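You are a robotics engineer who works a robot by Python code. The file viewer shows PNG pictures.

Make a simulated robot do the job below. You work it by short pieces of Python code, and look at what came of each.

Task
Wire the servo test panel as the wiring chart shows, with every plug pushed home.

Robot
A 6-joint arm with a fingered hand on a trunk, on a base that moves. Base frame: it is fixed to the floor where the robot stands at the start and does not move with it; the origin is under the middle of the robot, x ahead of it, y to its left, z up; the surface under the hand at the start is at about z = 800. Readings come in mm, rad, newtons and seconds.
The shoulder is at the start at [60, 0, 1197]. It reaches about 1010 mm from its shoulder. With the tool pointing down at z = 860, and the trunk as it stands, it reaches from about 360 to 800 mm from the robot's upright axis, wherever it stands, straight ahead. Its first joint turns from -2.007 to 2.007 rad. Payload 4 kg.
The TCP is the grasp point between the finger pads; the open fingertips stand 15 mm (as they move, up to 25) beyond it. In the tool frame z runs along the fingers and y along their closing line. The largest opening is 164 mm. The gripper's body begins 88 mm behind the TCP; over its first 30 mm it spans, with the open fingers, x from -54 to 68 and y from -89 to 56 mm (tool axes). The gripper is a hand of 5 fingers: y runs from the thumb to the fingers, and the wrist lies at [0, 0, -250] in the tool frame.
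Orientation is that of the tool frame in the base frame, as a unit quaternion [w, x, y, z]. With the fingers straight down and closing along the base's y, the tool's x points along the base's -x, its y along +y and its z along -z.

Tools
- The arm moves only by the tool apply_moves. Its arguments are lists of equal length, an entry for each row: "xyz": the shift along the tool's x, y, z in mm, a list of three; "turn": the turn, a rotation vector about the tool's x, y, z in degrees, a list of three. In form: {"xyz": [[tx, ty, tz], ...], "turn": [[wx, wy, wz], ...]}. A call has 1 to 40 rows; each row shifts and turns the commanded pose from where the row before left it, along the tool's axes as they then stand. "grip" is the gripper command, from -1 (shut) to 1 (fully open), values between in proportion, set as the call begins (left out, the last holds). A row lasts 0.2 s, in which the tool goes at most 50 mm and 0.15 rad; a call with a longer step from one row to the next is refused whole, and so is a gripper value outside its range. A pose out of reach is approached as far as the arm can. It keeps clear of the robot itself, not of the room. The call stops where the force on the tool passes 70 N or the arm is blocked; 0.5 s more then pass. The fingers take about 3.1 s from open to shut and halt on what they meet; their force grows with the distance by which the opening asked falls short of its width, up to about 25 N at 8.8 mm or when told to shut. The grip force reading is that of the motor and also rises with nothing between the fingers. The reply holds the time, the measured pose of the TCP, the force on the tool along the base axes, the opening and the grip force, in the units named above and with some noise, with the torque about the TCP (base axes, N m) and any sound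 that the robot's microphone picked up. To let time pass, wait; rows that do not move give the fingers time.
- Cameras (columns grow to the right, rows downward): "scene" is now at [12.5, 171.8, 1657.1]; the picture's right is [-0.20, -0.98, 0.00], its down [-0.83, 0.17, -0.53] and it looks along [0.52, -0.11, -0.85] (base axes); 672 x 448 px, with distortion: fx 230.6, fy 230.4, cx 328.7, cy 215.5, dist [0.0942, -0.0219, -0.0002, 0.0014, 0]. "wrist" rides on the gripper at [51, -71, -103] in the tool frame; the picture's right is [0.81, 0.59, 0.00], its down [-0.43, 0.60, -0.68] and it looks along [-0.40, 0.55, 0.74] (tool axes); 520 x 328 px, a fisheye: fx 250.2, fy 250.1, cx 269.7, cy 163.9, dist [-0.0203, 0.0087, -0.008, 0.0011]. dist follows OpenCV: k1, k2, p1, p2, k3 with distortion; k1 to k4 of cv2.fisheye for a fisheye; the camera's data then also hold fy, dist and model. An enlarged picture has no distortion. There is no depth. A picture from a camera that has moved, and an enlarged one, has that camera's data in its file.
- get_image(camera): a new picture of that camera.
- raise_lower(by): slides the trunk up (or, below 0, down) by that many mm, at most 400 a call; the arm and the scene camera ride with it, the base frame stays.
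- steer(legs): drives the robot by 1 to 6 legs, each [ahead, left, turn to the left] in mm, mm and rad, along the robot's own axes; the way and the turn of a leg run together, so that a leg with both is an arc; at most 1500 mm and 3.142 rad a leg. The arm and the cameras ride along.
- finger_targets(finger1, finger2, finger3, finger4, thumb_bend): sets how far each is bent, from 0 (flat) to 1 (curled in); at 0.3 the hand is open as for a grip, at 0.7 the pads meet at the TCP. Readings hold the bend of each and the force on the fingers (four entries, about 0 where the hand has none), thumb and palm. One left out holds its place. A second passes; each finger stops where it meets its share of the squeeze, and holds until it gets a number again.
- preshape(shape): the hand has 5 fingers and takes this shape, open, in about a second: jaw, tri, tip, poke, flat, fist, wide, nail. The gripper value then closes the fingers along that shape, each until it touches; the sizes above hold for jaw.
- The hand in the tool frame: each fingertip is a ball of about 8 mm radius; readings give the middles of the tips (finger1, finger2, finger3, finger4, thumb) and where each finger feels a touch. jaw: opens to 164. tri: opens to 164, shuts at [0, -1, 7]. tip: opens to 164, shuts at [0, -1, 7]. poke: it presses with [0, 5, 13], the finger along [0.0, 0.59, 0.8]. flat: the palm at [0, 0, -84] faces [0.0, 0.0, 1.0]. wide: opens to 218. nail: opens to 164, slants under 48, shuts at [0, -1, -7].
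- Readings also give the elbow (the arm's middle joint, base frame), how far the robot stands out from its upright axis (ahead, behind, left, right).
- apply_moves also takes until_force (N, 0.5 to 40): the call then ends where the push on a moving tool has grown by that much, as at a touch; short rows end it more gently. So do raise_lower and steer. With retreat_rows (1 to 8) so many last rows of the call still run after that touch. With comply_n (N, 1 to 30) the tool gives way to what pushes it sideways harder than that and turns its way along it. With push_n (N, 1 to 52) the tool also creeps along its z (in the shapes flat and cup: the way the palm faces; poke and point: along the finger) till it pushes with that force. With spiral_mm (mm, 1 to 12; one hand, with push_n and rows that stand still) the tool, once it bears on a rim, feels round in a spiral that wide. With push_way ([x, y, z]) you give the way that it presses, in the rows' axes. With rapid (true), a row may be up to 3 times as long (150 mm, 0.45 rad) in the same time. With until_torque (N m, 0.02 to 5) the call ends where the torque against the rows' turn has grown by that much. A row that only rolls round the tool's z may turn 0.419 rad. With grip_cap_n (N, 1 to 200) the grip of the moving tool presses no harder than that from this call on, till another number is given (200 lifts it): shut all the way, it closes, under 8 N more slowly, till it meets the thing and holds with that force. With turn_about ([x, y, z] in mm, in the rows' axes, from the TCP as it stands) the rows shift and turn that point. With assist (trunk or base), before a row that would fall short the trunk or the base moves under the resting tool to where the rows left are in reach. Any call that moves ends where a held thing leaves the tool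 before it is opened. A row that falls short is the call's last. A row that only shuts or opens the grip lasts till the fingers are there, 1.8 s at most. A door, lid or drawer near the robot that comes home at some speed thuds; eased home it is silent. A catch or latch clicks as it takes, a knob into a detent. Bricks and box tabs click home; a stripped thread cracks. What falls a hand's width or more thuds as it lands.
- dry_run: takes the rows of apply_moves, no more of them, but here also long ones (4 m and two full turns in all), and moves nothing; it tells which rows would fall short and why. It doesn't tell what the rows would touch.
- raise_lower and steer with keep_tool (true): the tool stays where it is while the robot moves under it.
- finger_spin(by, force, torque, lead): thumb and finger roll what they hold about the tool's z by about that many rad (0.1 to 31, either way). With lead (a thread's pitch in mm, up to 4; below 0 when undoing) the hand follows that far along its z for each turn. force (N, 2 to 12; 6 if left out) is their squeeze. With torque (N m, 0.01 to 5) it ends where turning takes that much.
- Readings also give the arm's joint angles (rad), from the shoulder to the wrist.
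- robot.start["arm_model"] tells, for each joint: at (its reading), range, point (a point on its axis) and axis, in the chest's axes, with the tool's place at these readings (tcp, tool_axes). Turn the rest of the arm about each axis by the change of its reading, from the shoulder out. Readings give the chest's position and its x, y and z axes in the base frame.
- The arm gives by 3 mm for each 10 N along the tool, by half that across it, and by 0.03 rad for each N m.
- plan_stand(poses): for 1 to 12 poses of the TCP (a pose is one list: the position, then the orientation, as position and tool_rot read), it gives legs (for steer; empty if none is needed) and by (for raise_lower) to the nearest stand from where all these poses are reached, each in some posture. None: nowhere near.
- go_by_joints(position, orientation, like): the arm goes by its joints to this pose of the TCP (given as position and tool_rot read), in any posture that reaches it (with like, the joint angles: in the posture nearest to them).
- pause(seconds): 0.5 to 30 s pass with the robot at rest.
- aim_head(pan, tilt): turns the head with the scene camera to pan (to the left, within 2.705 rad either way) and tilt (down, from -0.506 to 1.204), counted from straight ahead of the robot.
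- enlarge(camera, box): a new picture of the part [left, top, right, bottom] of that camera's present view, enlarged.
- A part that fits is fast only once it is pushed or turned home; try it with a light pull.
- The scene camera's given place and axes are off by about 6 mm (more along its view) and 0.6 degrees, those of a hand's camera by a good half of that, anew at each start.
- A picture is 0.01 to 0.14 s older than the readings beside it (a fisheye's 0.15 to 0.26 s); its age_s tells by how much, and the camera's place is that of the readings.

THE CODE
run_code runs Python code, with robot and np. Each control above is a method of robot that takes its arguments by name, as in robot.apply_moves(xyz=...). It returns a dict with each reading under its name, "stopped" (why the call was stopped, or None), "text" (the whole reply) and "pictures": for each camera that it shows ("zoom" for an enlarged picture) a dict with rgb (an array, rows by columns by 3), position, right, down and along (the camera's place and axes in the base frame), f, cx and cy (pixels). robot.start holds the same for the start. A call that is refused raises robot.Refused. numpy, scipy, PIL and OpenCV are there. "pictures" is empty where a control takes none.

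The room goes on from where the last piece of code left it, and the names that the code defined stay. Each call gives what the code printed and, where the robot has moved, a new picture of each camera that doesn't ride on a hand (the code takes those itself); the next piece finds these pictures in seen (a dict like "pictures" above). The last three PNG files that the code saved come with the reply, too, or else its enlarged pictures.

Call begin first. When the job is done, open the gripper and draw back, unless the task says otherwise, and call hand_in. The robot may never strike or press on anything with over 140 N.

Request:
begin()

```text
The code runs in /workdir/runs/start0.
time: 0.0
position: [508.0, -175.7, 1178.5]
tool_rot: [-0.001, 0.0, 1.0, 0.0]
ft_force: [0.4, -0.1, -0.5]
wrist_torque: [-0.02, -0.01, 0.01]
width: 164.1
grip_force: 0.1
shape: jaw
bend: [0.3, 0.3, 0.3, 0.3, 0.3]
finger forces: [0.0, 0.1, 0.0, 0.0, 0.0, 0.0]
fingertips: [[85.1, -27.6, 7.5], [53.7, 73.1, 6.7], [-52.9, 72.7, 6.5], [-85.3, -27.8, 6.9], [0.7, -90.0, 6.8]]
joint angles: [0.377, 0.145, 0.0, 1.801, 0.0, 1.196, -1.948]
elbow: [139.0, -32.8, 1538.9]
trunk travel left (down, up): [-725.0, 265.0]
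robot x, y, heading: [1.3, -1.4, 0.0]
stands out: [604.0, 308.0, 308.0, 308.0]
chest position: [1.7, 0.6, 1196.2]
chest axes: [[1.0, 0.0, -0.001], [0.0, 1.0, -0.0003], [0.001, 0.0003, 1.0]]
head pan, tilt: [-0.199, 1.009]
at 0 s; pictures: scene
```

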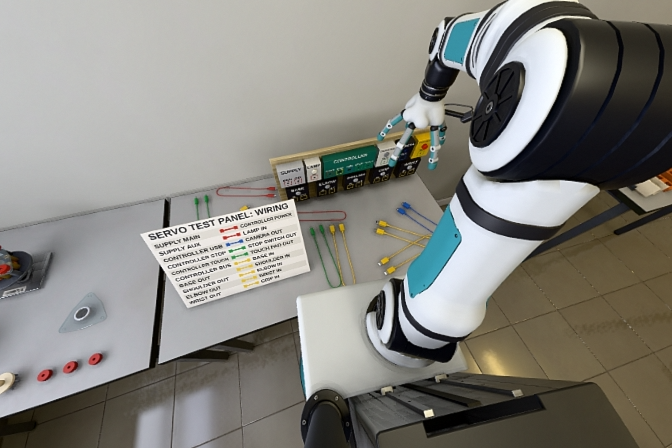

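```python
from PIL import Image
import json
print({k:v for k,v in robot.start.items() if k not in('pictures','text')})
def save(p,name):
    Image.fromarray(p['rgb']).save(name)
for i,b in enumerate([[130,190,320,315],[260,120,450,215],[290,190,450,295]]):
    r=robot.enlarge(camera='scene',box=b)
    p=r['pictures']['zoom']; save(p,f'z{i}.png'); print({k:v for k,v in p.items() if k!='rgb'},p['rgb'].shape)
```

```text
{'stopped': None, 'time': 0.0, 'position': [508.0, -175.7, 1178.5], 'tool_rot': [-0.001, 0.0, 1.0, 0.0], 'ft_force': [0.4, -0.1, -0.5], 'wrist_torque': [-0.02, -0.01, 0.01], 'width': 164.1, 'grip_force': 0.1, 'shape': 'jaw', 'bend': [0.3, 0.3, 0.3, 0.3, 0.3], 'finger forces': [0.0, 0.1, 0.0, 0.0, 0.0, 0.0], 'fingertips': [[85.1, -27.6, 7.5], [53.7, 73.1, 6.7], [-52.9, 72.7, 6.5], [-85.3, -27.8, 6.9], [0.7, -90.0, 6.8]], 'joint angles': [0.377, 0.145, 0.0, 1.801, 0.0, 1.196, -1.948], 'elbow': [139.0, -32.8, 1538.9], 'trunk travel left (down, up)': [-725.0, 265.0], 'robot x, y, heading': [1.3, -1.4, 0.0], 'stands out': [604.0, 308.0, 308.0, 308.0], 'chest position': [1.7, 0.6, 1196.2], 'chest axes': [[1.0, 0.0, -0.001], [0.0, 1.0, -0.0003], [0.001, 0.0003, 1.0]], 'head pan, tilt': [-0.199, 1.009], 'arm_model': {'at': [0.37682, 0.14451, 0.0, 1.80101, -0.00017, 1.1959, -1.94744], 'range': [[-1.95477, 1.95477], [-0.31416, 2.70526], [0.0, 0.0], [0.03491, 2.56563], [-2.86234, 2.86234], [-1.41372, 1.41372], [-3.00197, 3.00197]], 'point': [[58.9, -0.3, -99.6], [58.8, -0.4, 0.4], [72.9, -6.0, 105.1], [141.5, -33.4, 343.9], [266.7, -82.9, 332.9], [504.7, -177.0, 232.5], [504.8, -177.0, 162.5]], 'axis': [[0.001, 0.0003, -1.0], [0.368, 0.9298, 0.0007], [0.0, 0.0, 0.0], [0.368, 0.9298, 0.0007], [0.8656, -0.3424, -0.3653], [0.3679, 0.9299, 0.0004], [0.001, 0.0001, -1.0]],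 'slides': [False, False, False, False, False, False, False], 'tcp': [504.9, -177.0, -17.5], 'tool_axes': [[-1.0, 0.0002, -0.001], [0.0002, 1.0, 0.0001], [0.001, 0.0001, -1.0]]}}
{'position': array([  12.5,  171.8, 1657.1]), 'right': array([-1.969e-01, -9.804e-01,  5.000e-04]), 'down': array([-0.8302,  0.1665, -0.532 ]), 'along': array([ 0.5215, -0.1052, -0.8467]), 'f': 836.2, 'cx': 694.5, 'cy': 92.5, 'age_s': 0.045} (448, 672, 3)
{'position': array([  12.5,  171.8, 1657.1]), 'right': array([-1.969e-01, -9.804e-01,  5.000e-04]), 'down': array([-0.8302,  0.1665, -0.532 ]), 'along': array([ 0.5215, -0.1052, -0.8467]), 'f': 830.7, 'cx': 245.8, 'cy': 394.1, 'age_s': 0.045} (448, 672, 3)
{'position': array([  12.5,  171.8, 1657.1]), 'right': array([-1.969e-01, -9.804e-01,  5.000e-04]), 'down': array([-0.8302,  0.1665, -0.532 ]), 'along': array([ 0.5215, -0.1052, -0.8467]), 'f': 988.4, 'cx': 165.2, 'cy': 109.9, 'age_s': 0.045} (448, 672, 3)
at 0 s; pictures: z0.png, z1.png, z2.png
```

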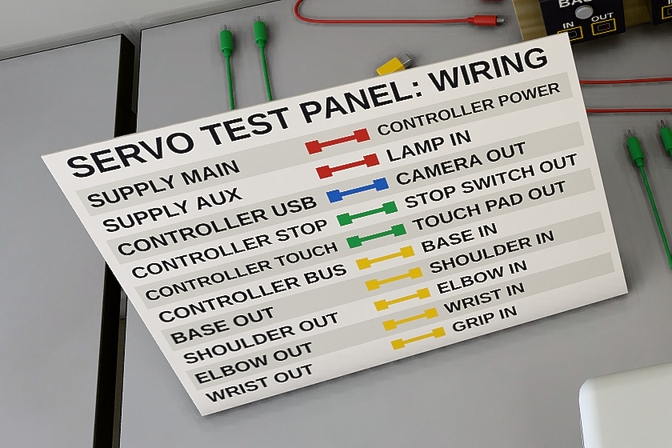

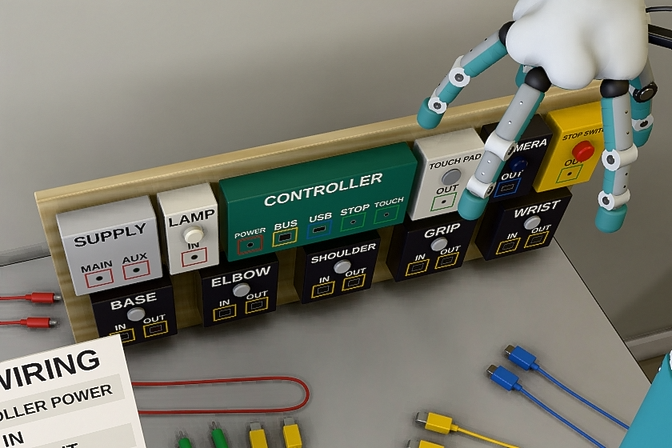

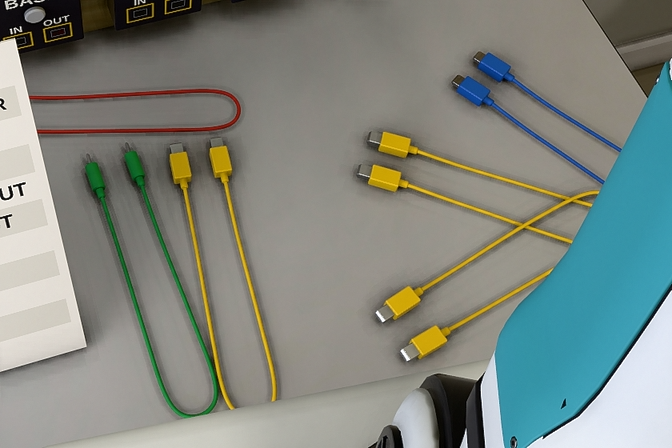

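```python
r=robot.get_image(camera='wrist'); p=r['pictures']['wrist']; save(p,'w.png'); print({k:v for k,v in p.items() if k!='rgb'})
for i,b in enumerate([[265,145,365,210],[160,165,300,235]]):
    r=robot.enlarge(camera='scene',box=b)
    p=r['pictures']['zoom']; save(p,f'z{i}.png'); print({k:v for k,v in p.items() if k!='rgb'},p['rgb'].shape)
print({k:v for k,v in robot.start['pictures']['scene'].items() if k!='rgb'})
```

```text
{'position': array([ 454.7, -246.1, 1281.8]), 'right': array([-0.8083,  0.5889,  0.0021]), 'down': array([0.4353, 0.5951, 0.6756]), 'along': array([ 0.3966,  0.547 , -0.7373]), 'f': 250.2, 'cx': 269.7, 'cy': 163.9, 'fy': 250.1, 'dist': array([-0.0203,  0.0087, -0.008 ,  0.0011]), 'model': 'fisheye', 'age_s': 0.2}
{'position': array([  12.5,  171.8, 1657.1]), 'right': array([-1.969e-01, -9.804e-01,  5.000e-04]), 'down': array([-0.8302,  0.1665, -0.532 ]), 'along': array([ 0.5215, -0.1052, -0.8467]), 'f': 1557.1, 'cx': 427.4, 'cy': 478.8, 'age_s': 0.045} (448, 672, 3)
{'position': array([  12.5,  171.8, 1657.1]), 'right': array([-1.969e-01, -9.804e-01,  5.000e-04]), 'down': array([-0.8302,  0.1665, -0.532 ]), 'along': array([ 0.5215, -0.1052, -0.8467]), 'f': 1157.8, 'cx': 815.4, 'cy': 301.2, 'age_s': 0.045} (448, 672, 3)
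{'position': array([  12.5,  171.8, 1657.1]), 'right': array([-1.969e-01, -9.804e-01,  5.000e-04]), 'down': array([-0.8302,  0.1665, -0.532 ]), 'along': array([ 0.5215, -0.1052, -0.8467]), 'f': 230.6, 'cx': 328.7, 'cy': 215.5, 'fy': 230.4, 'dist': array([ 0.0942, -0.0219, -0.0002,  0.0014,  0.    ]), 'model': 'radial', 'age_s': 0.045}
at 0 s; pictures: w.png, z0.png, z1.png
```

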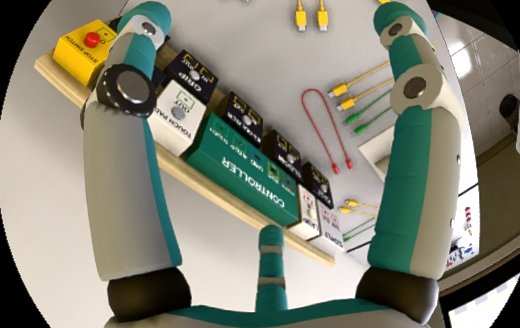

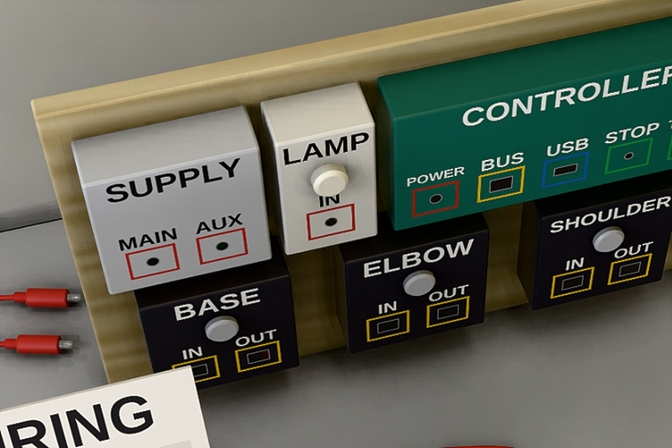

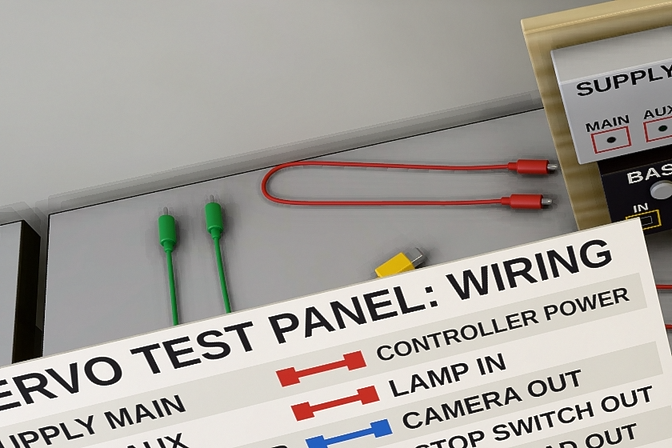

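```python
lib = r'''
import numpy as np, cv2, pickle, os
from PIL import Image, ImageDraw
from scipy.spatial.transform import Rotation as Rot
np.set_printoptions(precision=2,suppress=True,linewidth=160)
def A(*x): return np.array(x if len(x)>1 else x[0],float)
def unit(v): v=np.array(v,float); return v/np.linalg.norm(v)
def save(p,name):
    Image.fromarray(p['rgb'] if isinstance(p,dict) else p).save(name)
def camR(p):
    M=np.array([p['right'],p['down'],p['along']],float)
    u,s,vt=np.linalg.svd(M); return u@vt
def proj(p,X):
    X=np.array(X,float); sh=X.shape[:-1]; X=X.reshape(-1,3)
    c=(X-np.array(p['position']))@camR(p).T
    z=np.where(c[:,2]>1e-6,c[:,2],1e-6)
    x=c[:,0]/z; y=c[:,1]/z
    m=p.get('model')
    if m=='fisheye':
        k=p['dist']; rr=np.hypot(c[:,0],c[:,1])+1e-12; th=np.arctan2(rr,c[:,2])
        td=th*(1+k[0]*th**2+k[1]*th**4+k[2]*th**6+k[3]*th**8)
        x=td*c[:,0]/rr; y=td*c[:,1]/rr
    elif m=='radial':
        k1,k2,p1,p2,k3=p['dist']; r2=np.minimum(x*x+y*y,4.0); g=1+k1*r2+k2*r2**2+k3*r2**3
        x,y=x*g+2*p1*x*y+p2*(r2+2*x*x), y*g+p1*(r2+2*y*y)+2*p2*x*y
    return np.stack([p['cx']+p['f']*x,p['cy']+p.get('fy',p['f'])*y],-1).reshape(sh+(2,))
def ray(p,uv):
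    x=(uv[0]-p['cx'])/p['f']; y=(uv[1]-p['cy'])/p.get('fy',p['f'])
    m=p.get('model')
    if m=='fisheye':
        k=p['dist']; td=np.hypot(x,y)+1e-12; th=td
        for i in range(20): th=td/(1+k[0]*th**2+k[1]*th**4+k[2]*th**6+k[3]*th**8)
        d=A(np.sin(th)*x/td,np.sin(th)*y/td,np.cos(th))
    elif m=='radial':
        k1,k2,p1,p2,k3=p['dist']; a,b=x,y
        for i in range(50):
            r2=a*a+b*b; g=1+k1*r2+k2*r2**2+k3*r2**3
            a,b=(x-2*p1*a*b-p2*(r2+2*a*a))/g,(y-p1*(r2+2*b*b)-2*p2*a*b)/g
        d=A(a,b,1)
    else: d=A(x,y,1)
    return unit(camR(p).T@d)
def onplane(p,uv,P0,n):
    d=ray(p,uv); o=np.array(p['position'],float); n=A(n)
    return o+d*((A(P0)-o)@n)/(d@n)
def onz(p,uv,z): return onplane(p,uv,(0,0,z),(0,0,1))
def tri(obs):
    M=np.zeros((3,3)); b=np.zeros(3)
    for p,uv in obs:
        d=ray(p,uv); Q=np.eye(3)-np.outer(d,d); M+=Q; b+=Q@np.array(p['position'])
    X=np.linalg.solve(M,b)
    return X,[float(np.round(np.linalg.norm(proj(p,X)-A(uv)),1)) for p,uv in obs]
def rectify(p,O,U,V,ur,vr,s):
    us=np.arange(ur[0],ur[1],1/s); vs=np.arange(vr[0],vr[1],1/s)
    X=A(O)[None,None]+us[None,:,None]*A(U)+vs[:,None,None]*A(V)
    uv=proj(p,X).astype(np.float32)
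    return cv2.remap(p['rgb'],uv[...,0],uv[...,1],cv2.INTER_CUBIC)
def grid(img,ur,vr,s,step,su=1,sv=1,col=(255,0,255),lines=True):
    im=Image.fromarray(img); d=ImageDraw.Draw(im,'RGBA')
    for u in np.arange(np.ceil(ur[0]/step)*step,ur[1],step):
        x=(u-ur[0])*s; d.line([(x,0),(x,im.size[1] if lines else 8)],fill=col+(70,)); d.text((x+2,2),'%g'%(su*u),fill=col)
    for v in np.arange(np.ceil(vr[0]/step)*step,vr[1],step):
        y=(v-vr[0])*s; d.line([(0,y),(im.size[0] if lines else 8,y)],fill=col+(70,)); d.text((2,y+2),'%g'%(sv*v),fill=col)
    return np.array(im)
def topmap(p,z,xr,yr,s,step=50):
    ur=(-yr[1],-yr[0]); vr=(-xr[1],-xr[0])
    return grid(rectify(p,(0,0,z),(0,-1,0),(-1,0,0),ur,vr,s),ur,vr,s,step,-1,-1)
def q2R(q): return Rot.from_quat([q[1],q[2],q[3],q[0]]).as_matrix()
def R2q(R):
    q=Rot.from_matrix(R).as_quat(); return [float(q[3]),float(q[0]),float(q[1]),float(q[2])]
def rv(v,deg=True): return Rot.from_rotvec(np.radians(v) if deg else v).as_matrix()
'''
open('lib.py','w').write(lib); exec(lib)
s0=robot.start['pictures']['scene']
save(topmap(s0,800,(150,900),(-500,750),0.9),'m.png')
```

```text
at 0 s; pictures: m.png
```

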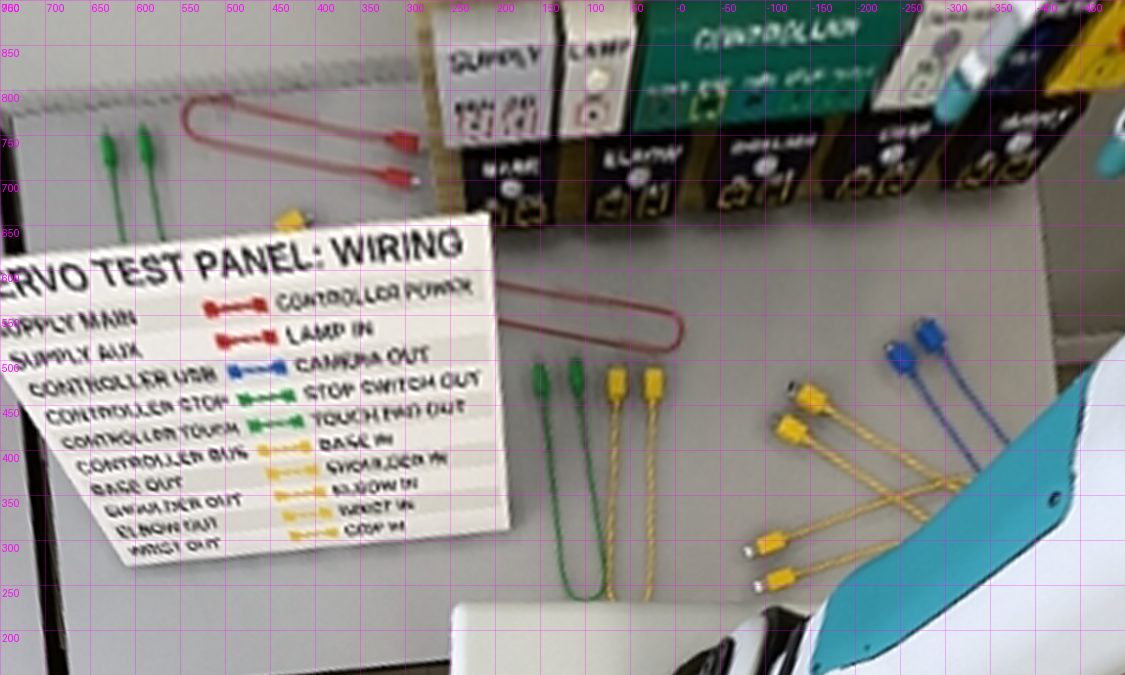

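```python
ims=[]
for sh in ['tip','nail','tri']:
    r=robot.preshape(shape=sh); print(sh,r['bend'],r['fingertips'],r['width'])
    a=robot.enlarge(camera='scene',box=[350,70,480,190])['pictures']['zoom']['rgb']
    r=robot.apply_moves(xyz=[[0,0,0]]*2,turn=[[0,0,0]]*2,grip=-0.75)
    r=robot.pause(seconds=2)
    print(sh,r['bend'],r['fingertips'],r['width'])
    b=robot.enlarge(camera='scene',box=[350,70,480,190])['pictures']['zoom']['rgb']
    w=robot.get_image(camera='wrist')['pictures']['wrist']['rgb']
    w=cv2.resize(w,(710,448))
    save(np.hstack([a,b,w]),f'{sh}.png')
print(r['text'])
```

```text
tip [0.08, 0.3, 0.3, 0.08, 0.3] [[109.3, -35.0, -8.1], [53.7, 73.1, 6.7], [-52.9, 72.7, 6.5], [-108.6, -34.9, -7.1], [0.7, -90.0, 6.8]] 164.1
tip [0.0, 0.65, 0.65, 0.0, 0.65] [[112.3, -36.9, -10.6], [10.7, 14.1, 5.7], [-10.7, 13.4, 5.8], [-113.1, -37.2, -11.2], [0.3, -18.2, 7.1]] 20.4
nail [0.0, 0.31, 0.31, 0.0, 0.32] [[112.3, -36.9, -10.6], [53.1, 71.2, 8.4], [-51.9, 70.6, 8.6], [-113.1, -37.2, -11.2], [-0.4, -89.6, 7.0]] 155.7
nail [0.0, 0.71, 0.71, 0.0, 0.59] [[112.7, -37.1, -10.9], [10.7, 15.4, -7.2], [-10.6, 15.0, -8.8], [-112.6, -37.5, -10.7], [-0.6, -19.5, -8.4]] 21.6
tri [0.0, 0.31, 0.31, 0.0, 0.32] [[112.7, -37.1, -10.9], [51.6, 70.7, 7.9], [-51.5, 70.4, 7.8], [-112.6, -37.5, -10.7], [0.4, -88.4, 7.5]] 157.3
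tri [0.0, 0.65, 0.65, 0.0, 0.65] [[113.7, -37.1, -10.8], [11.3, 14.4, 5.9], [-11.5, 14.2, 5.9], [-112.6, -36.5, -11.0], [-0.3, -18.8, 7.4]] 20.2
time: 19.7
position: [506.4, -177.2, 1178.1]
tool_rot: [-0.001, 0.0, 1.0, -0.001]
ft_force: [-0.6, 0.3, 0.8]
mean force: [0.01, -0.06, 0.14]
wrist_torque: [0.01, -0.01, -0.02]
width: 20.2
grip_force: 0.0
shape: tri
bend: [0.0, 0.65, 0.65, 0.0, 0.65]
finger forces: [0.1, 0.0, 0.0, 0.0, 0.0, 0.0]
fingertips: [[113.7, -37.1, -10.8], [11.3, 14.4, 5.9], [-11.5, 14.2, 5.9], [-112.6, -36.5, -11.0], [-0.3, -18.8, 7.4]]
joint angles: [0.379, 0.143, 0.0, 1.801, -0.002, 1.197, -1.95]
elbow: [145.5, -33.4, 1540.9]
trunk travel left (down, up): [-725.0, 265.0]
robot x, y, heading: [1.3, -1.4, 0.0]
stands out: [632.0, 308.0, 308.0, 308.0]
chest position: [1.7, 0.6, 1196.2]
chest axes: [[1.0, 0.0, -0.001], [0.0, 1.0, -0.0003], [0.001, 0.0003, 1.0]]
head pan, tilt: [-0.199, 1.009]
at 20 s; pictures: scene
```

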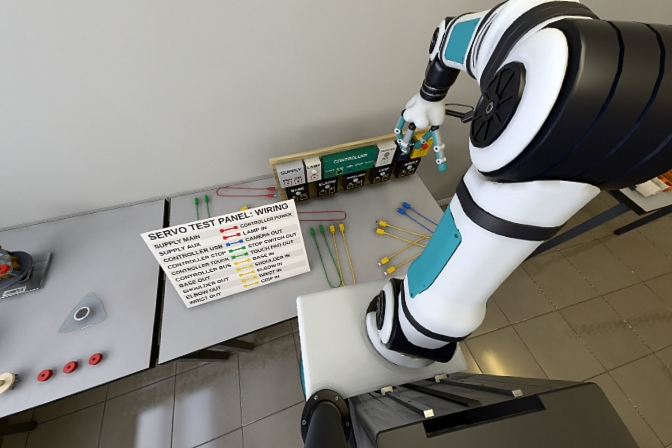

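View /workdir/runs/start0/tip.png

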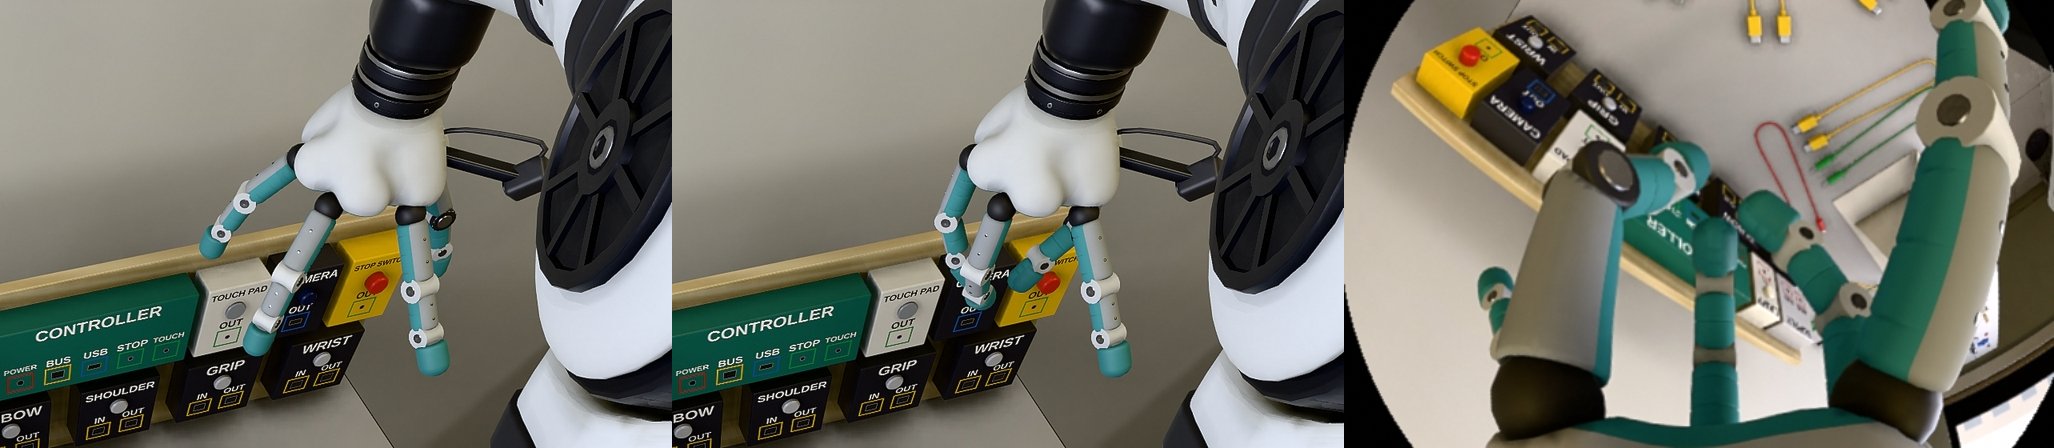

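View /workdir/runs/start0/nail.png

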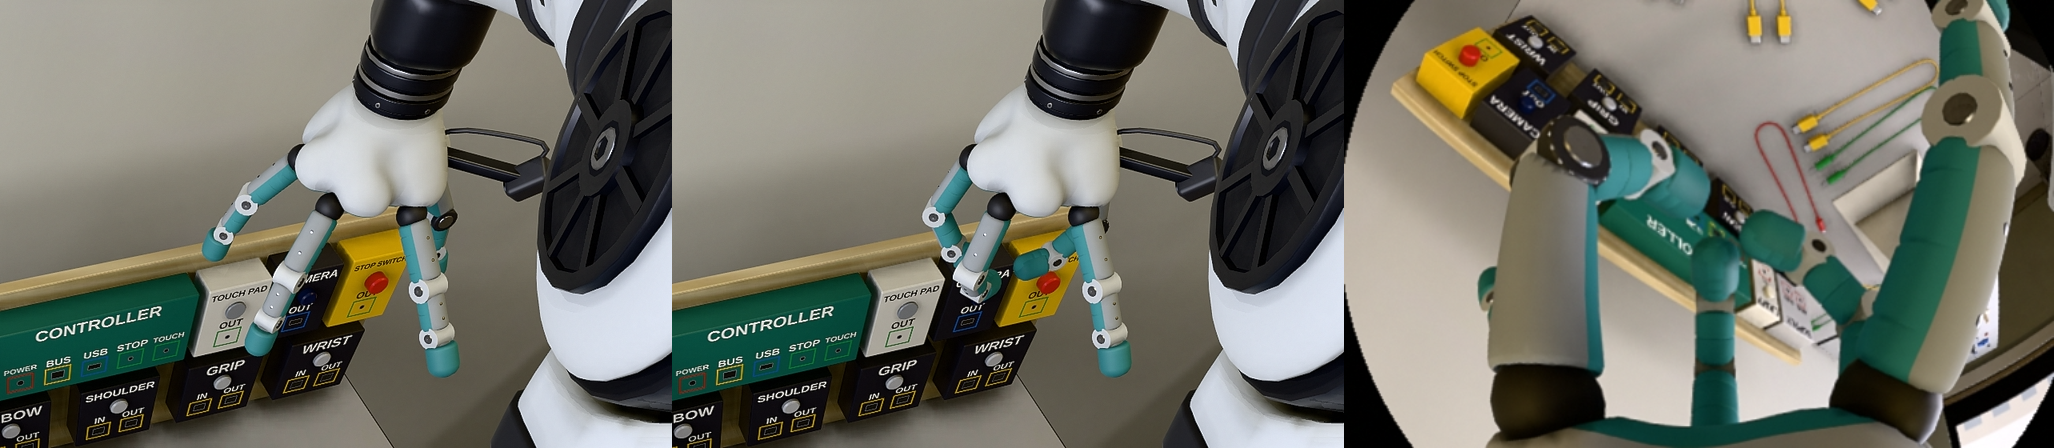

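```python
r=robot.preshape(shape='tip')
for b in [0.0,0.2,0.4,0.5,0.6,0.7,0.8,0.9,1.0]:
    r=robot.finger_targets(finger1=b,finger2=0.3,finger3=0.3,finger4=0.0,thumb_bend=0.3)
    print(b,r['bend'],r['fingertips'][0],r['finger forces'])
r=robot.finger_targets(finger4=1.0); r=robot.finger_targets(finger4=1.0); print(r['bend'],r['fingertips'],r['finger forces'])
a=robot.enlarge(camera='scene',box=[350,70,480,190])['pictures']['zoom']['rgb']
w=robot.get_image(camera='wrist')['pictures']['wrist']
save(a,'a.png'); save(w,'w.png')
zz={'position': A(12.5,171.8,1657.1),'right':A(-1.969e-01,-9.804e-01,5.000e-04),'down':A(-0.8302,0.1665,-0.532),'along':A(0.5215,-0.1052,-0.8467),'f':830.7,'cx':245.8,'cy':394.1}
print(tri([(zz,(583,150)),(w,(92,40))]))
print(tri([(zz,(451,176)),(w,(180,114))]))
print(tri([(zz,(35,193)),(w,(334,264))]))
```

```text
0.0 [0.0, 0.3, 0.3, 0.0, 0.3] [113.7, -37.1, -10.8] [0.0, 0.0, 0.0, 0.0, 0.0, 0.0]
0.2 [0.2, 0.3, 0.3, 0.0, 0.3] [98.0, -31.1, 0.0] [0.0, 0.0, 0.0, 0.1, 0.0, 0.0]
0.4 [0.37, 0.3, 0.3, 0.0, 0.18] [71.8, -22.8, 6.6] [0.1, 0.0, 0.0, 0.1, 0.1, 0.0]
0.5 [0.5, 0.3, 0.3, 0.0, 0.3] [47.1, -15.0, 6.8] [0.1, 0.0, 0.0, 0.1, 0.1, 0.1]
0.6 [0.59, 0.3, 0.3, 0.0, 0.3] [29.2, -9.1, 6.6] [0.0, 0.0, 0.0, 0.0, 0.0, 0.0]
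0.7 [0.67, 0.3, 0.3, 0.0, 0.31] [12.0, -4.0, 8.1] [0.0, 0.0, 0.0, 0.0, 0.1, 0.0]
0.8 [0.79, 0.3, 0.3, 0.0, 0.31] [-6.9, 2.2, -6.3] [0.0, 0.0, 0.0, 0.0, 0.0, 0.1]
0.9 [0.89, 0.3, 0.3, 0.0, 0.31] [-17.5, 4.9, -25.5] [0.0, 0.0, 0.0, 0.1, 0.0, 0.0]
1.0 [1.0, 0.3, 0.3, 0.0, 0.31] [-19.4, 7.4, -45.9] [0.0, 0.0, 0.0, 0.1, 0.1, 0.0]
[1.0, 0.3, 0.3, 0.66, 0.3] [[-19.4, 6.9, -46.8], [52.6, 72.4, 7.4], [-52.5, 71.9, 6.0], [-18.2, -6.3, 2.9], [0.0, -94.4, 6.4]] [0.0, 0.0, 0.0, 0.0, 0.1, 0.0]
(array([ 660.94, -350.39, 1004.27]), [0.0, 0.0])
(array([ 644.94, -186.75, 1008.9 ]), [0.7, 0.6])
(array([ 646.23,  256.57, 1057.27]), [8.2, 3.5])
at 33 s; pictures: scene, a.png, w.png
```

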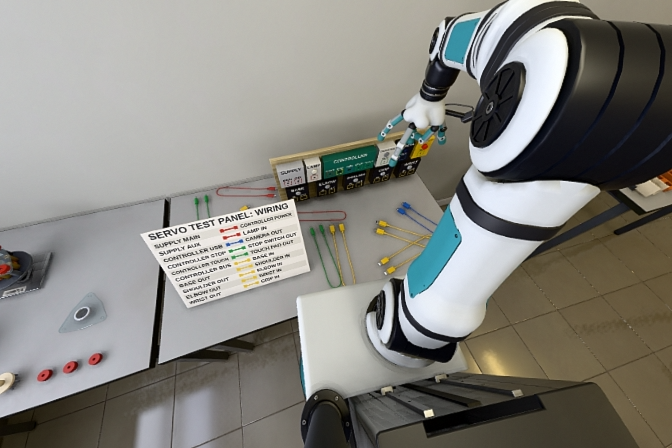

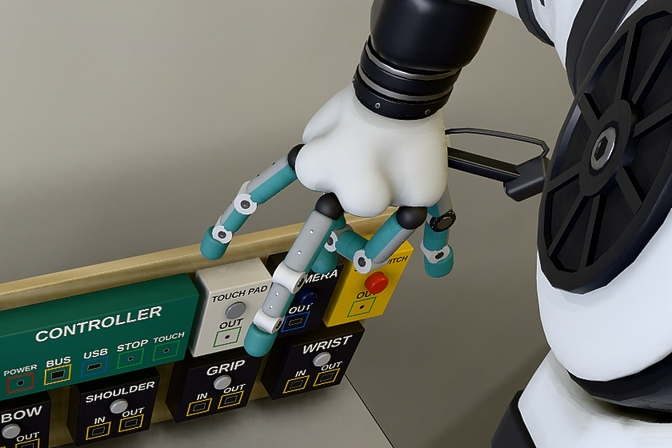

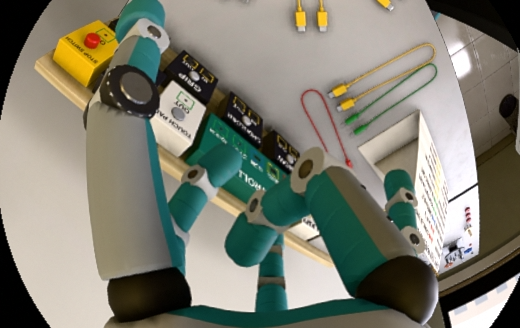

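```python
r=robot.preshape(shape='jaw')
for i in range(6):
    r=robot.pause(seconds=0.5)
    g=robot.get_image(camera='wrist'); w=g['pictures']['wrist']
    print(r['position'],r['tool_rot'],r['joint angles'],r['chest position'],w['position'],np.round(w['along'],4).tolist())
print(g.keys()); print(g['text'])
lib2=r'''
AM=robot.start['arm_model']
JI=[0,1,3,4,5,6]
def fk_chest(q,frames=False):
    T=np.eye(4); Ts=[]
    for i in range(7):
        ax=A(AM['axis'][i])
        if np.linalg.norm(ax)>0.5:
            R=Rot.from_rotvec(unit(ax)*(q[i]-AM['at'][i])).as_matrix(); p=A(AM['point'][i])
            M=np.eye(4); M[:3,:3]=R; M[:3,3]=p-R@p; T=T@M
        Ts.append(T.copy())
    R0=np.array(AM['tool_axes']).T; u,s,vt=np.linalg.svd(R0); R0=u@vt
    P=T[:3,:3]@A(AM['tcp'])+T[:3,3]; R=T[:3,:3]@R0
    if frames: return P,R,[Ts[i][:3,:3]@A(AM['point'][i])+Ts[i][:3,3] for i in range(7)]
    return P,R
'''
open('lib2.py','w').write(lib2); exec(lib2)
P,R=fk_chest(r['joint angles']); C=np.array(r['chest axes']).T
print(C@P+r['chest position'],C@R)
print(fk_chest([0,0,0,0,0,0,0],True))
```

```text
[506.4, -177.2, 1178.1] [-0.001, 0.0, 1.0, -0.001] [0.379, 0.143, 0.0, 1.801, -0.002, 1.197, -1.95] [1.7, 0.6, 1196.2] [ 454.5 -247.4 1281.9] [0.3964, 0.5457, -0.7383]
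[506.4, -177.2, 1178.1] [-0.001, 0.0, 1.0, -0.001] [0.379, 0.143, 0.0, 1.801, -0.002, 1.197, -1.95] [1.7, 0.6, 1196.2] [ 454.4 -247.3 1281.9] [0.3964, 0.5457, -0.7383]
[506.4, -177.2, 1178.1] [-0.001, 0.0, 1.0, -0.001] [0.379, 0.143, 0.0, 1.801, -0.002, 1.197, -1.95] [1.7, 0.6, 1196.2] [ 454.4 -247.3 1281.9] [0.3964, 0.5457, -0.7383]
[506.4, -177.2, 1178.1] [-0.001, 0.0, 1.0, -0.001] [0.379, 0.143, 0.0, 1.801, -0.002, 1.197, -1.95] [1.7, 0.6, 1196.2] [ 454.5 -247.3 1281.9] [0.3965, 0.5457, -0.7383]
[506.4, -177.2, 1178.1] [-0.001, 0.0, 1.0, -0.001] [0.379, 0.143, 0.0, 1.801, -0.002, 1.197, -1.95] [1.7, 0.6, 1196.2] [ 454.5 -247.3 1281.9] [0.3964, 0.5457, -0.7383]
[506.4, -177.2, 1178.1] [-0.001, 0.0, 1.0, -0.001] [0.379, 0.143, 0.0, 1.801, -0.002, 1.197, -1.95] [1.7, 0.6, 1196.2] [ 454.5 -247.3 1281.9] [0.3964, 0.5457, -0.7383]
dict_keys(['stopped', 'text', 'taken', 'pictures'])
taken
[ 505.81 -177.68 1178.98] [[-1. -0. -0.]
 [-0.  1. -0.]
 [ 0. -0. -1.]]
(array([  57.82,   -0.6 , 1007.37]), array([[ 0., -1., -0.],
       [ 1.,  0., -0.],
       [ 0., -0.,  1.]]), [array([ 58.9,  -0.3, -99.6]), array([58.83, -0.4 ,  0.4 ]), array([ 58.74,  -0.38, 106.19]), array([ 97.41,  -0.53, 353.15]), array([ 58.34,  -0.53, 482.46]), array([ 58.05,  -0.61, 757.37]), array([ 57.96,  -0.63, 827.37])])
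at 37 s; pictures: scene
```

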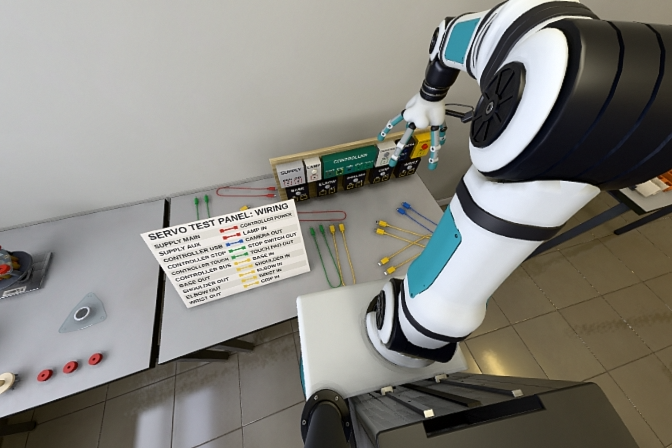

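```python
lib3=r'''
from scipy.optimize import least_squares
LOG=[]
class S: pass
st=S(); st.r=None
def upd(r):
    if 'position' in r: st.r=r
    return r
def rd(): return upd(robot.pause(seconds=0.5))
def pose(r=None):
    r=r or st.r
    return A(r['position']),q2R(r['tool_rot'])
def rows_between(P0,R0,P1,R1,step=30,astep=6,n=None):
    w=Rot.from_matrix(R0.T@R1).as_rotvec(); d=P1-P0
    if n is None: n=max(1,int(np.ceil(max(np.linalg.norm(d)/step,np.degrees(np.linalg.norm(w))/astep))))
    xyz=[];turn=[]
    for i in range(n):
        Ri=R0@Rot.from_rotvec(w*i/n).as_matrix()
        xyz.append((Ri.T@d/n).tolist()); turn.append(np.degrees(w/n).tolist())
    return xyz,turn
LO=A([AM['range'][i][0] for i in range(7)]); HI=A([AM['range'][i][1] for i in range(7)])
def ik(P,R,q0,chest=None,C=None):
    if chest is None: chest=A(st.r['chest position'])
    if C is None: C=np.array(st.r['chest axes']).T
    Pc=C.T@(A(P)-chest); Rc=C.T@R
    def f(x):
        q=np.zeros(7); q[JI]=x; p,r=fk_chest(q)
        return np.r_[p-Pc,300*Rot.from_matrix(r.T@Rc).as_rotvec()]
    s=least_squares(f,A(q0)[JI],method='lm'); q=np.zeros(7); q[JI]=s.x
    return q,float(np.linalg.norm(s.fun)),float(np.min(np.minimum(q-LO,HI-q)[JI]))
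def pathcheck(way,q0=None,**k):
    q=A(st.r['joint angles']) if q0 is None else q0; P0,R0=way[0]; worst=9; e=0; dq=0
    for P1,R1 in way[1:]:
        w=Rot.from_matrix(R0.T@R1).as_rotvec(); n=max(1,int(np.ceil(max(np.linalg.norm(P1-P0)/30,np.linalg.norm(w)/0.12))))
        for i in range(1,n+1):
            q2,er,m=ik(P0+(P1-P0)*i/n,R0@Rot.from_rotvec(w*i/n).as_matrix(),q,**k)
            dq=max(dq,np.abs(q2-q).max()); q=q2; worst=min(worst,m); e=max(e,er)
        P0,R0=P1,R1
    return q,round(worst,3),round(e,2),round(dq,2)
def wrist(): 
    return robot.get_image(camera='wrist')['pictures']['wrist']
def zoom(cam,box):
    return robot.enlarge(camera=cam,box=[int(round(b)) for b in box])['pictures']['zoom']
def brief(r):
    return ' '.join(f"{k}={r.get(k)}" for k in ['stopped','position','ft_force','joint angles'] )
def go(P1,R1=None,step=30,astep=6,check=True,**kw):
    P0,R0=pose(); P1=A(P1); R1=R0 if R1 is None else R1
    if check:
        c=pathcheck([(P0,R0),(P1,R1)])
        if c[1]<0.01 or c[2]>1 or c[3]>0.6: raise Exception(f'path bad {c}')
    xyz,turn=rows_between(P0,R0,P1,R1,step,astep)
    for i in range(0,len(xyz),40):
        r=upd(robot.apply_moves(xyz=xyz[i:i+40],turn=turn[i:i+40],**kw))
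        if r['stopped']: print('STOPPED',r['stopped']); break
    return r
RD=A([[-1,0,0],[0,1,0],[0,0,-1]])
def Rz(a): return rv((0,0,a))
def Ry(a): return rv((0,a,0))
def Rx(a): return rv((a,0,0))
def ft(**k): return upd(robot.finger_targets(**k))
def shape(s): return upd(robot.preshape(shape=s))
'''
open('lib3.py','w').write(lib3); exec(lib3)
ims=[]
for sh in ['fist','poke','flat']:
    r=shape(sh); r=upd(robot.pause(seconds=2)); print(sh,r['bend'],r['fingertips'],r['width'])
    a=zoom('scene',[370,85,470,175])['rgb']
    w=wrist()['rgb']
    save(np.hstack([a[:,90:590],cv2.resize(w,(710,448))]),f'{sh}.png')
```

```text
fist [0.73, 0.78, 0.81, 0.86, 1.0] [[6.1, 3.1, 1.1], [-3.2, -2.3, -7.5], [-3.1, -16.1, -11.6], [15.8, -12.7, -22.7], [-0.4, 19.0, -36.4]] 0.0
poke [0.76, 0.75, 0.75, 0.76, 0.83] [[25.5, -7.9, -31.5], [15.4, 22.5, -30.8], [-16.0, 21.9, -30.1], [-25.0, -7.8, -32.2], [0.4, -0.1, 6.0]] 0.0
flat [0.58, 0.58, 0.57, 0.57, 0.78] [[26.3, -4.2, 14.5], [13.3, 21.7, 14.8], [-13.6, 22.5, 15.8], [-25.7, -2.0, 15.3], [0.1, 25.4, -9.4]] 158.1
at 47 s; pictures: scene, fist.png, poke.png, flat.png
```

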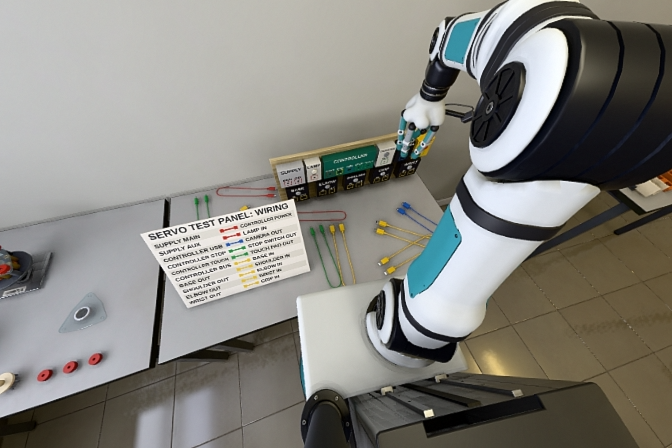

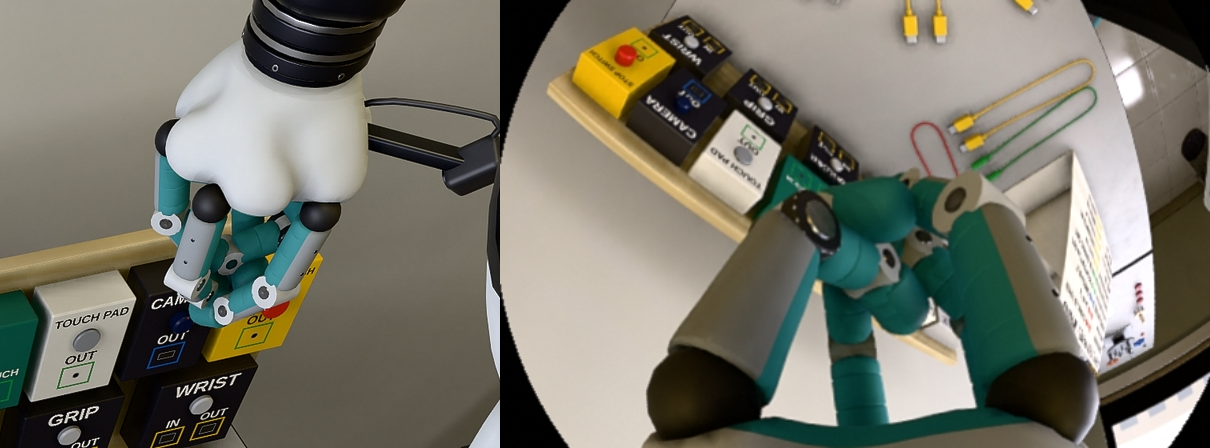

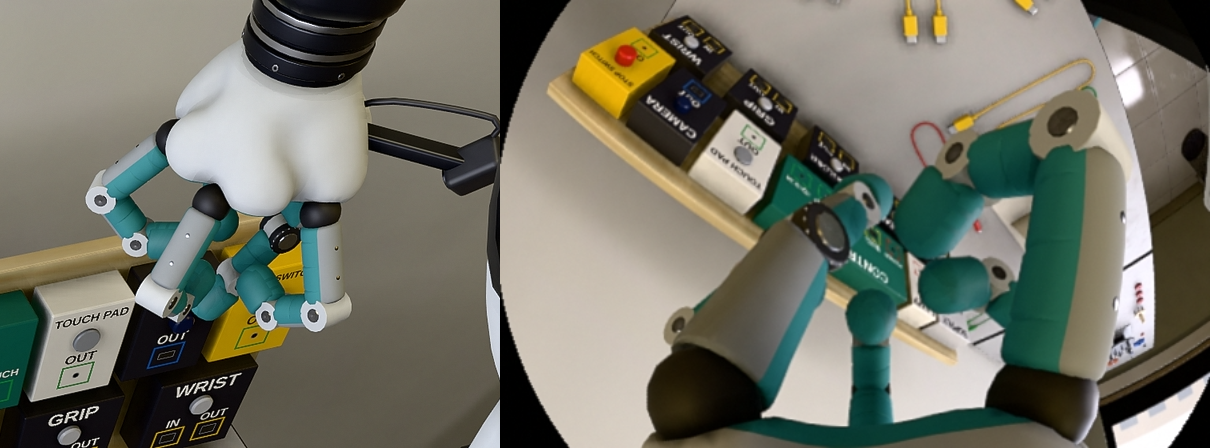

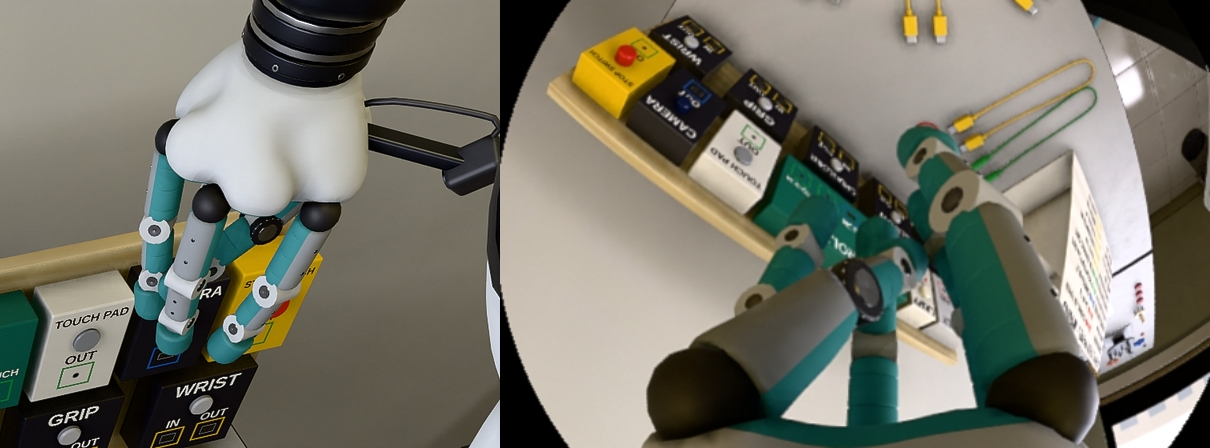

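```python
lib4=r'''
def OR(yaw,tilt,roll): return Rz(yaw)@Ry(-tilt)@RD@Rz(roll)
VIEWS={}
CAL=[]
def snap(name=None):
    w=wrist(); w['tcp']=pose(); w['tips']=st.r['fingertips']
    CAL.append((pose(),A(w['position']),camR(w)))
    if name: VIEWS[name]=w
    return w
def up(p,k=2): return cv2.resize(p['rgb'],None,fx=k,fy=k,interpolation=cv2.INTER_CUBIC)
def zat(cam,X,half=45,p=None):
    if p is None: p=robot.get_image(camera=cam)['pictures'][cam]
    u,v=proj(p,X); H,W=p['rgb'].shape[:2]; hy=half*H/W
    u=min(max(u,half),W-half); v=min(max(v,hy),H-hy)
    return zoom(cam,[u-half,v-hy,u+half,v+hy])
'''
open('lib4.py','w').write(lib4); exec(lib4)
shape('wide')
r=go((450,-177,1120),OR(0,20,54.3)); print(brief(r))
r=go((450,-177,1010),OR(0,40,54.3)); print(brief(r))
w=snap('p1'); save(up(w),'w.png')
```

```text
stopped=None position=[448.7, -176.0, 1120.2] ft_force=[-1.0, 0.4, -0.3] joint angles=[0.531, -0.127, 0.0, 2.299, 0.284, 0.679, -1.344]
Traceback (most recent call last):
  File "code8", line 21, in <module>
    r=go((450,-177,1010),OR(0,40,54.3)); print(brief(r))
Exception: path bad (array([ 0.66,  0.09,  0.  ,  2.58,  1.83,  0.42, -3.01]), -0.012, 0.0, np.float64(0.57))
at 50 s; pictures: scene
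```

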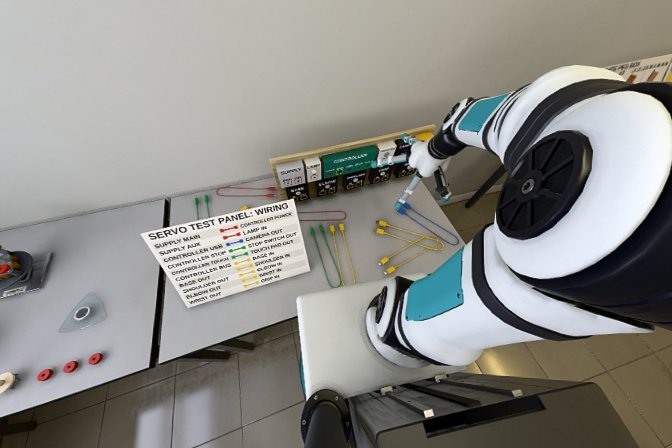

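```python
w=snap('p1'); save(up(w),'w.png')
z=zat('wrist',(640,-30,940),60,w); save(z,'z0.png'); VIEWS['p1a']=z
z=zat('wrist',(655,-270,940),70,w); save(z,'z1.png'); VIEWS['p1b']=z
```

```text
at 50 s; pictures: w.png, z0.png, z1.png
```

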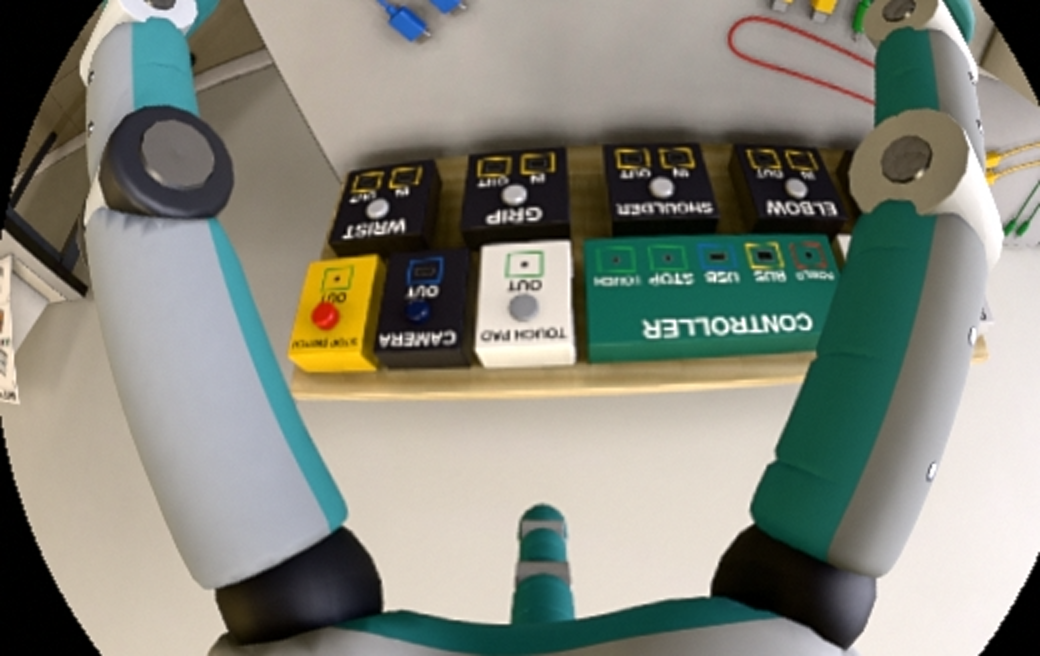

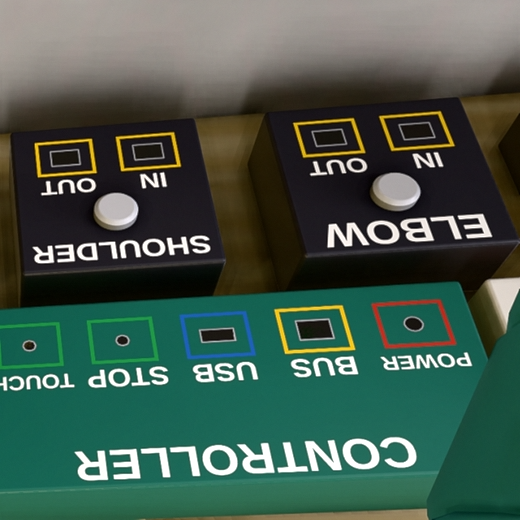

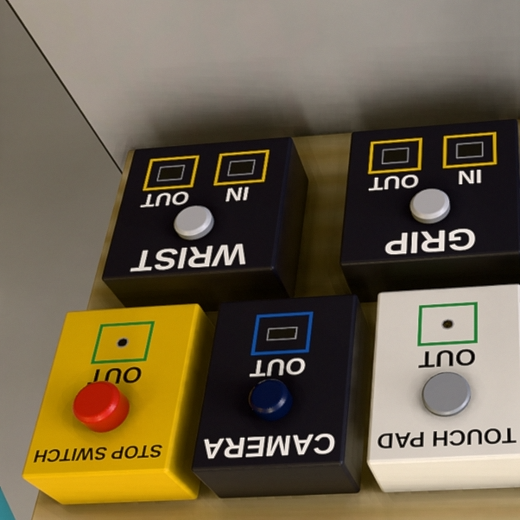

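```python
ims=[]
for pan,tilt in [(1.3,0.9),(2.7,0.9),(-2.7,0.9),(-1.4,0.9)]:
    r=upd(robot.aim_head(pan=pan,tilt=tilt))
    p=robot.get_image(camera='scene')['pictures']['scene']; ims.append(cv2.resize(p['rgb'],(600,400)))
save(np.vstack([np.hstack(ims[:2]),np.hstack(ims[2:])]),'around.png')
r=upd(robot.aim_head(pan=0.0,tilt=1.0))
```

```text
at 63 s; pictures: scene, around.png
```

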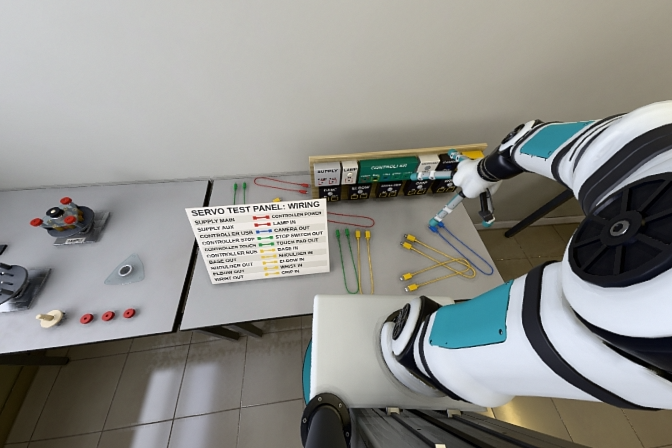

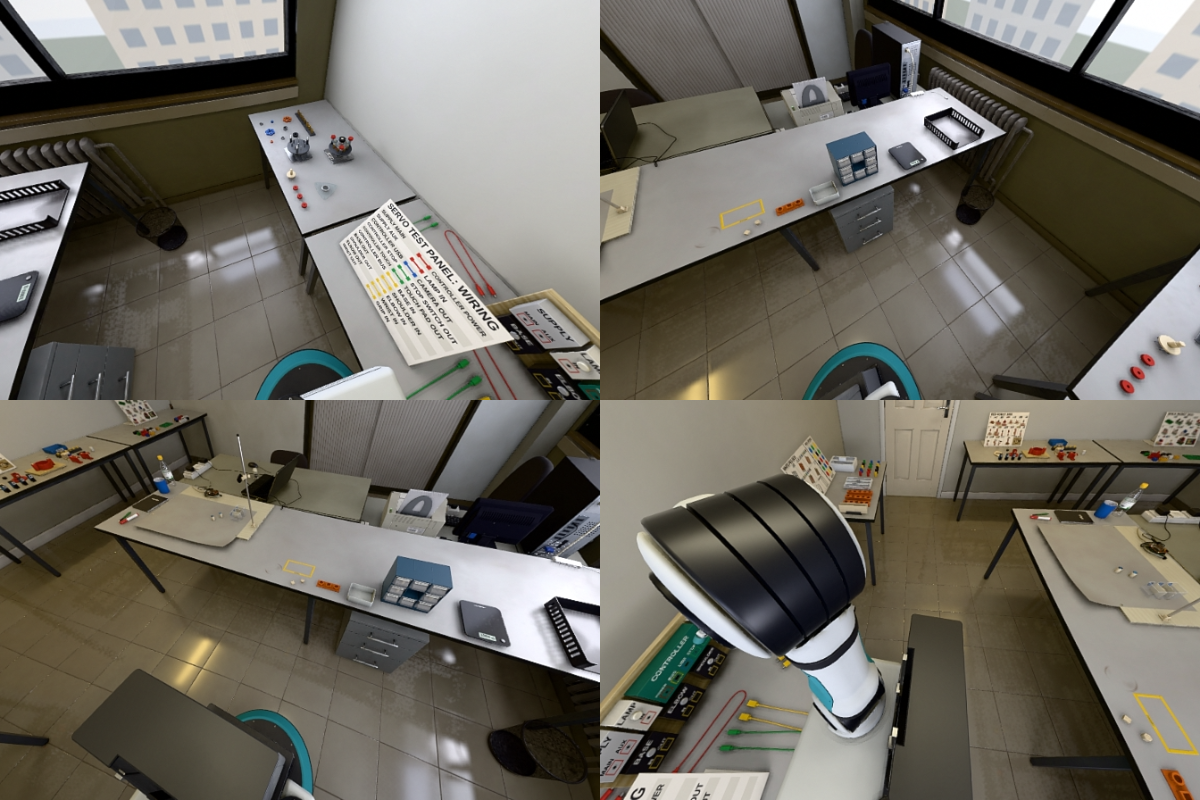

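```python
r=go((520,-100,1200),OR(0,20,54.3)); print(brief(r))
r=go((540,-100,1200),OR(0,25,140),astep=8); r=go((560,-100,1200),OR(0,30,234.3),astep=8); print(brief(r))
w=snap('t1'); save(up(w),'w.png')
print(w['position'],w['along'])
for P,R in [((620,150,1200),OR(10,30,234.3)),((640,400,1200),OR(25,30,234.3))]:
    print(pathcheck([pose(),(A(P),R)]))
```

```text
stopped=None position=[521.6, -99.2, 1202.7] ft_force=[0.5, 0.5, -1.1] joint angles=[0.262, -0.108, 0.0, 2.061, 0.113, 0.859, -0.949]
stopped=None position=[560.5, -99.2, 1199.4] ft_force=[0.1, -0.6, 0.3] joint angles=[0.26, -0.096, 0.0, 2.103, 0.211, 0.639, 2.119]
[ 583.3  -99.6 1330. ] [-0.22 -0.   -0.97]
(array([-0.28,  0.09,  0.  ,  1.9 , -0.09,  0.63,  2.69]), 0.225, 0.0, np.float64(0.07))
(array([-0.64,  0.43,  0.  ,  1.44, -0.15,  0.76,  2.8 ]), 0.202, 0.0, np.float64(0.08))
at 70 s; pictures: scene, w.png
```

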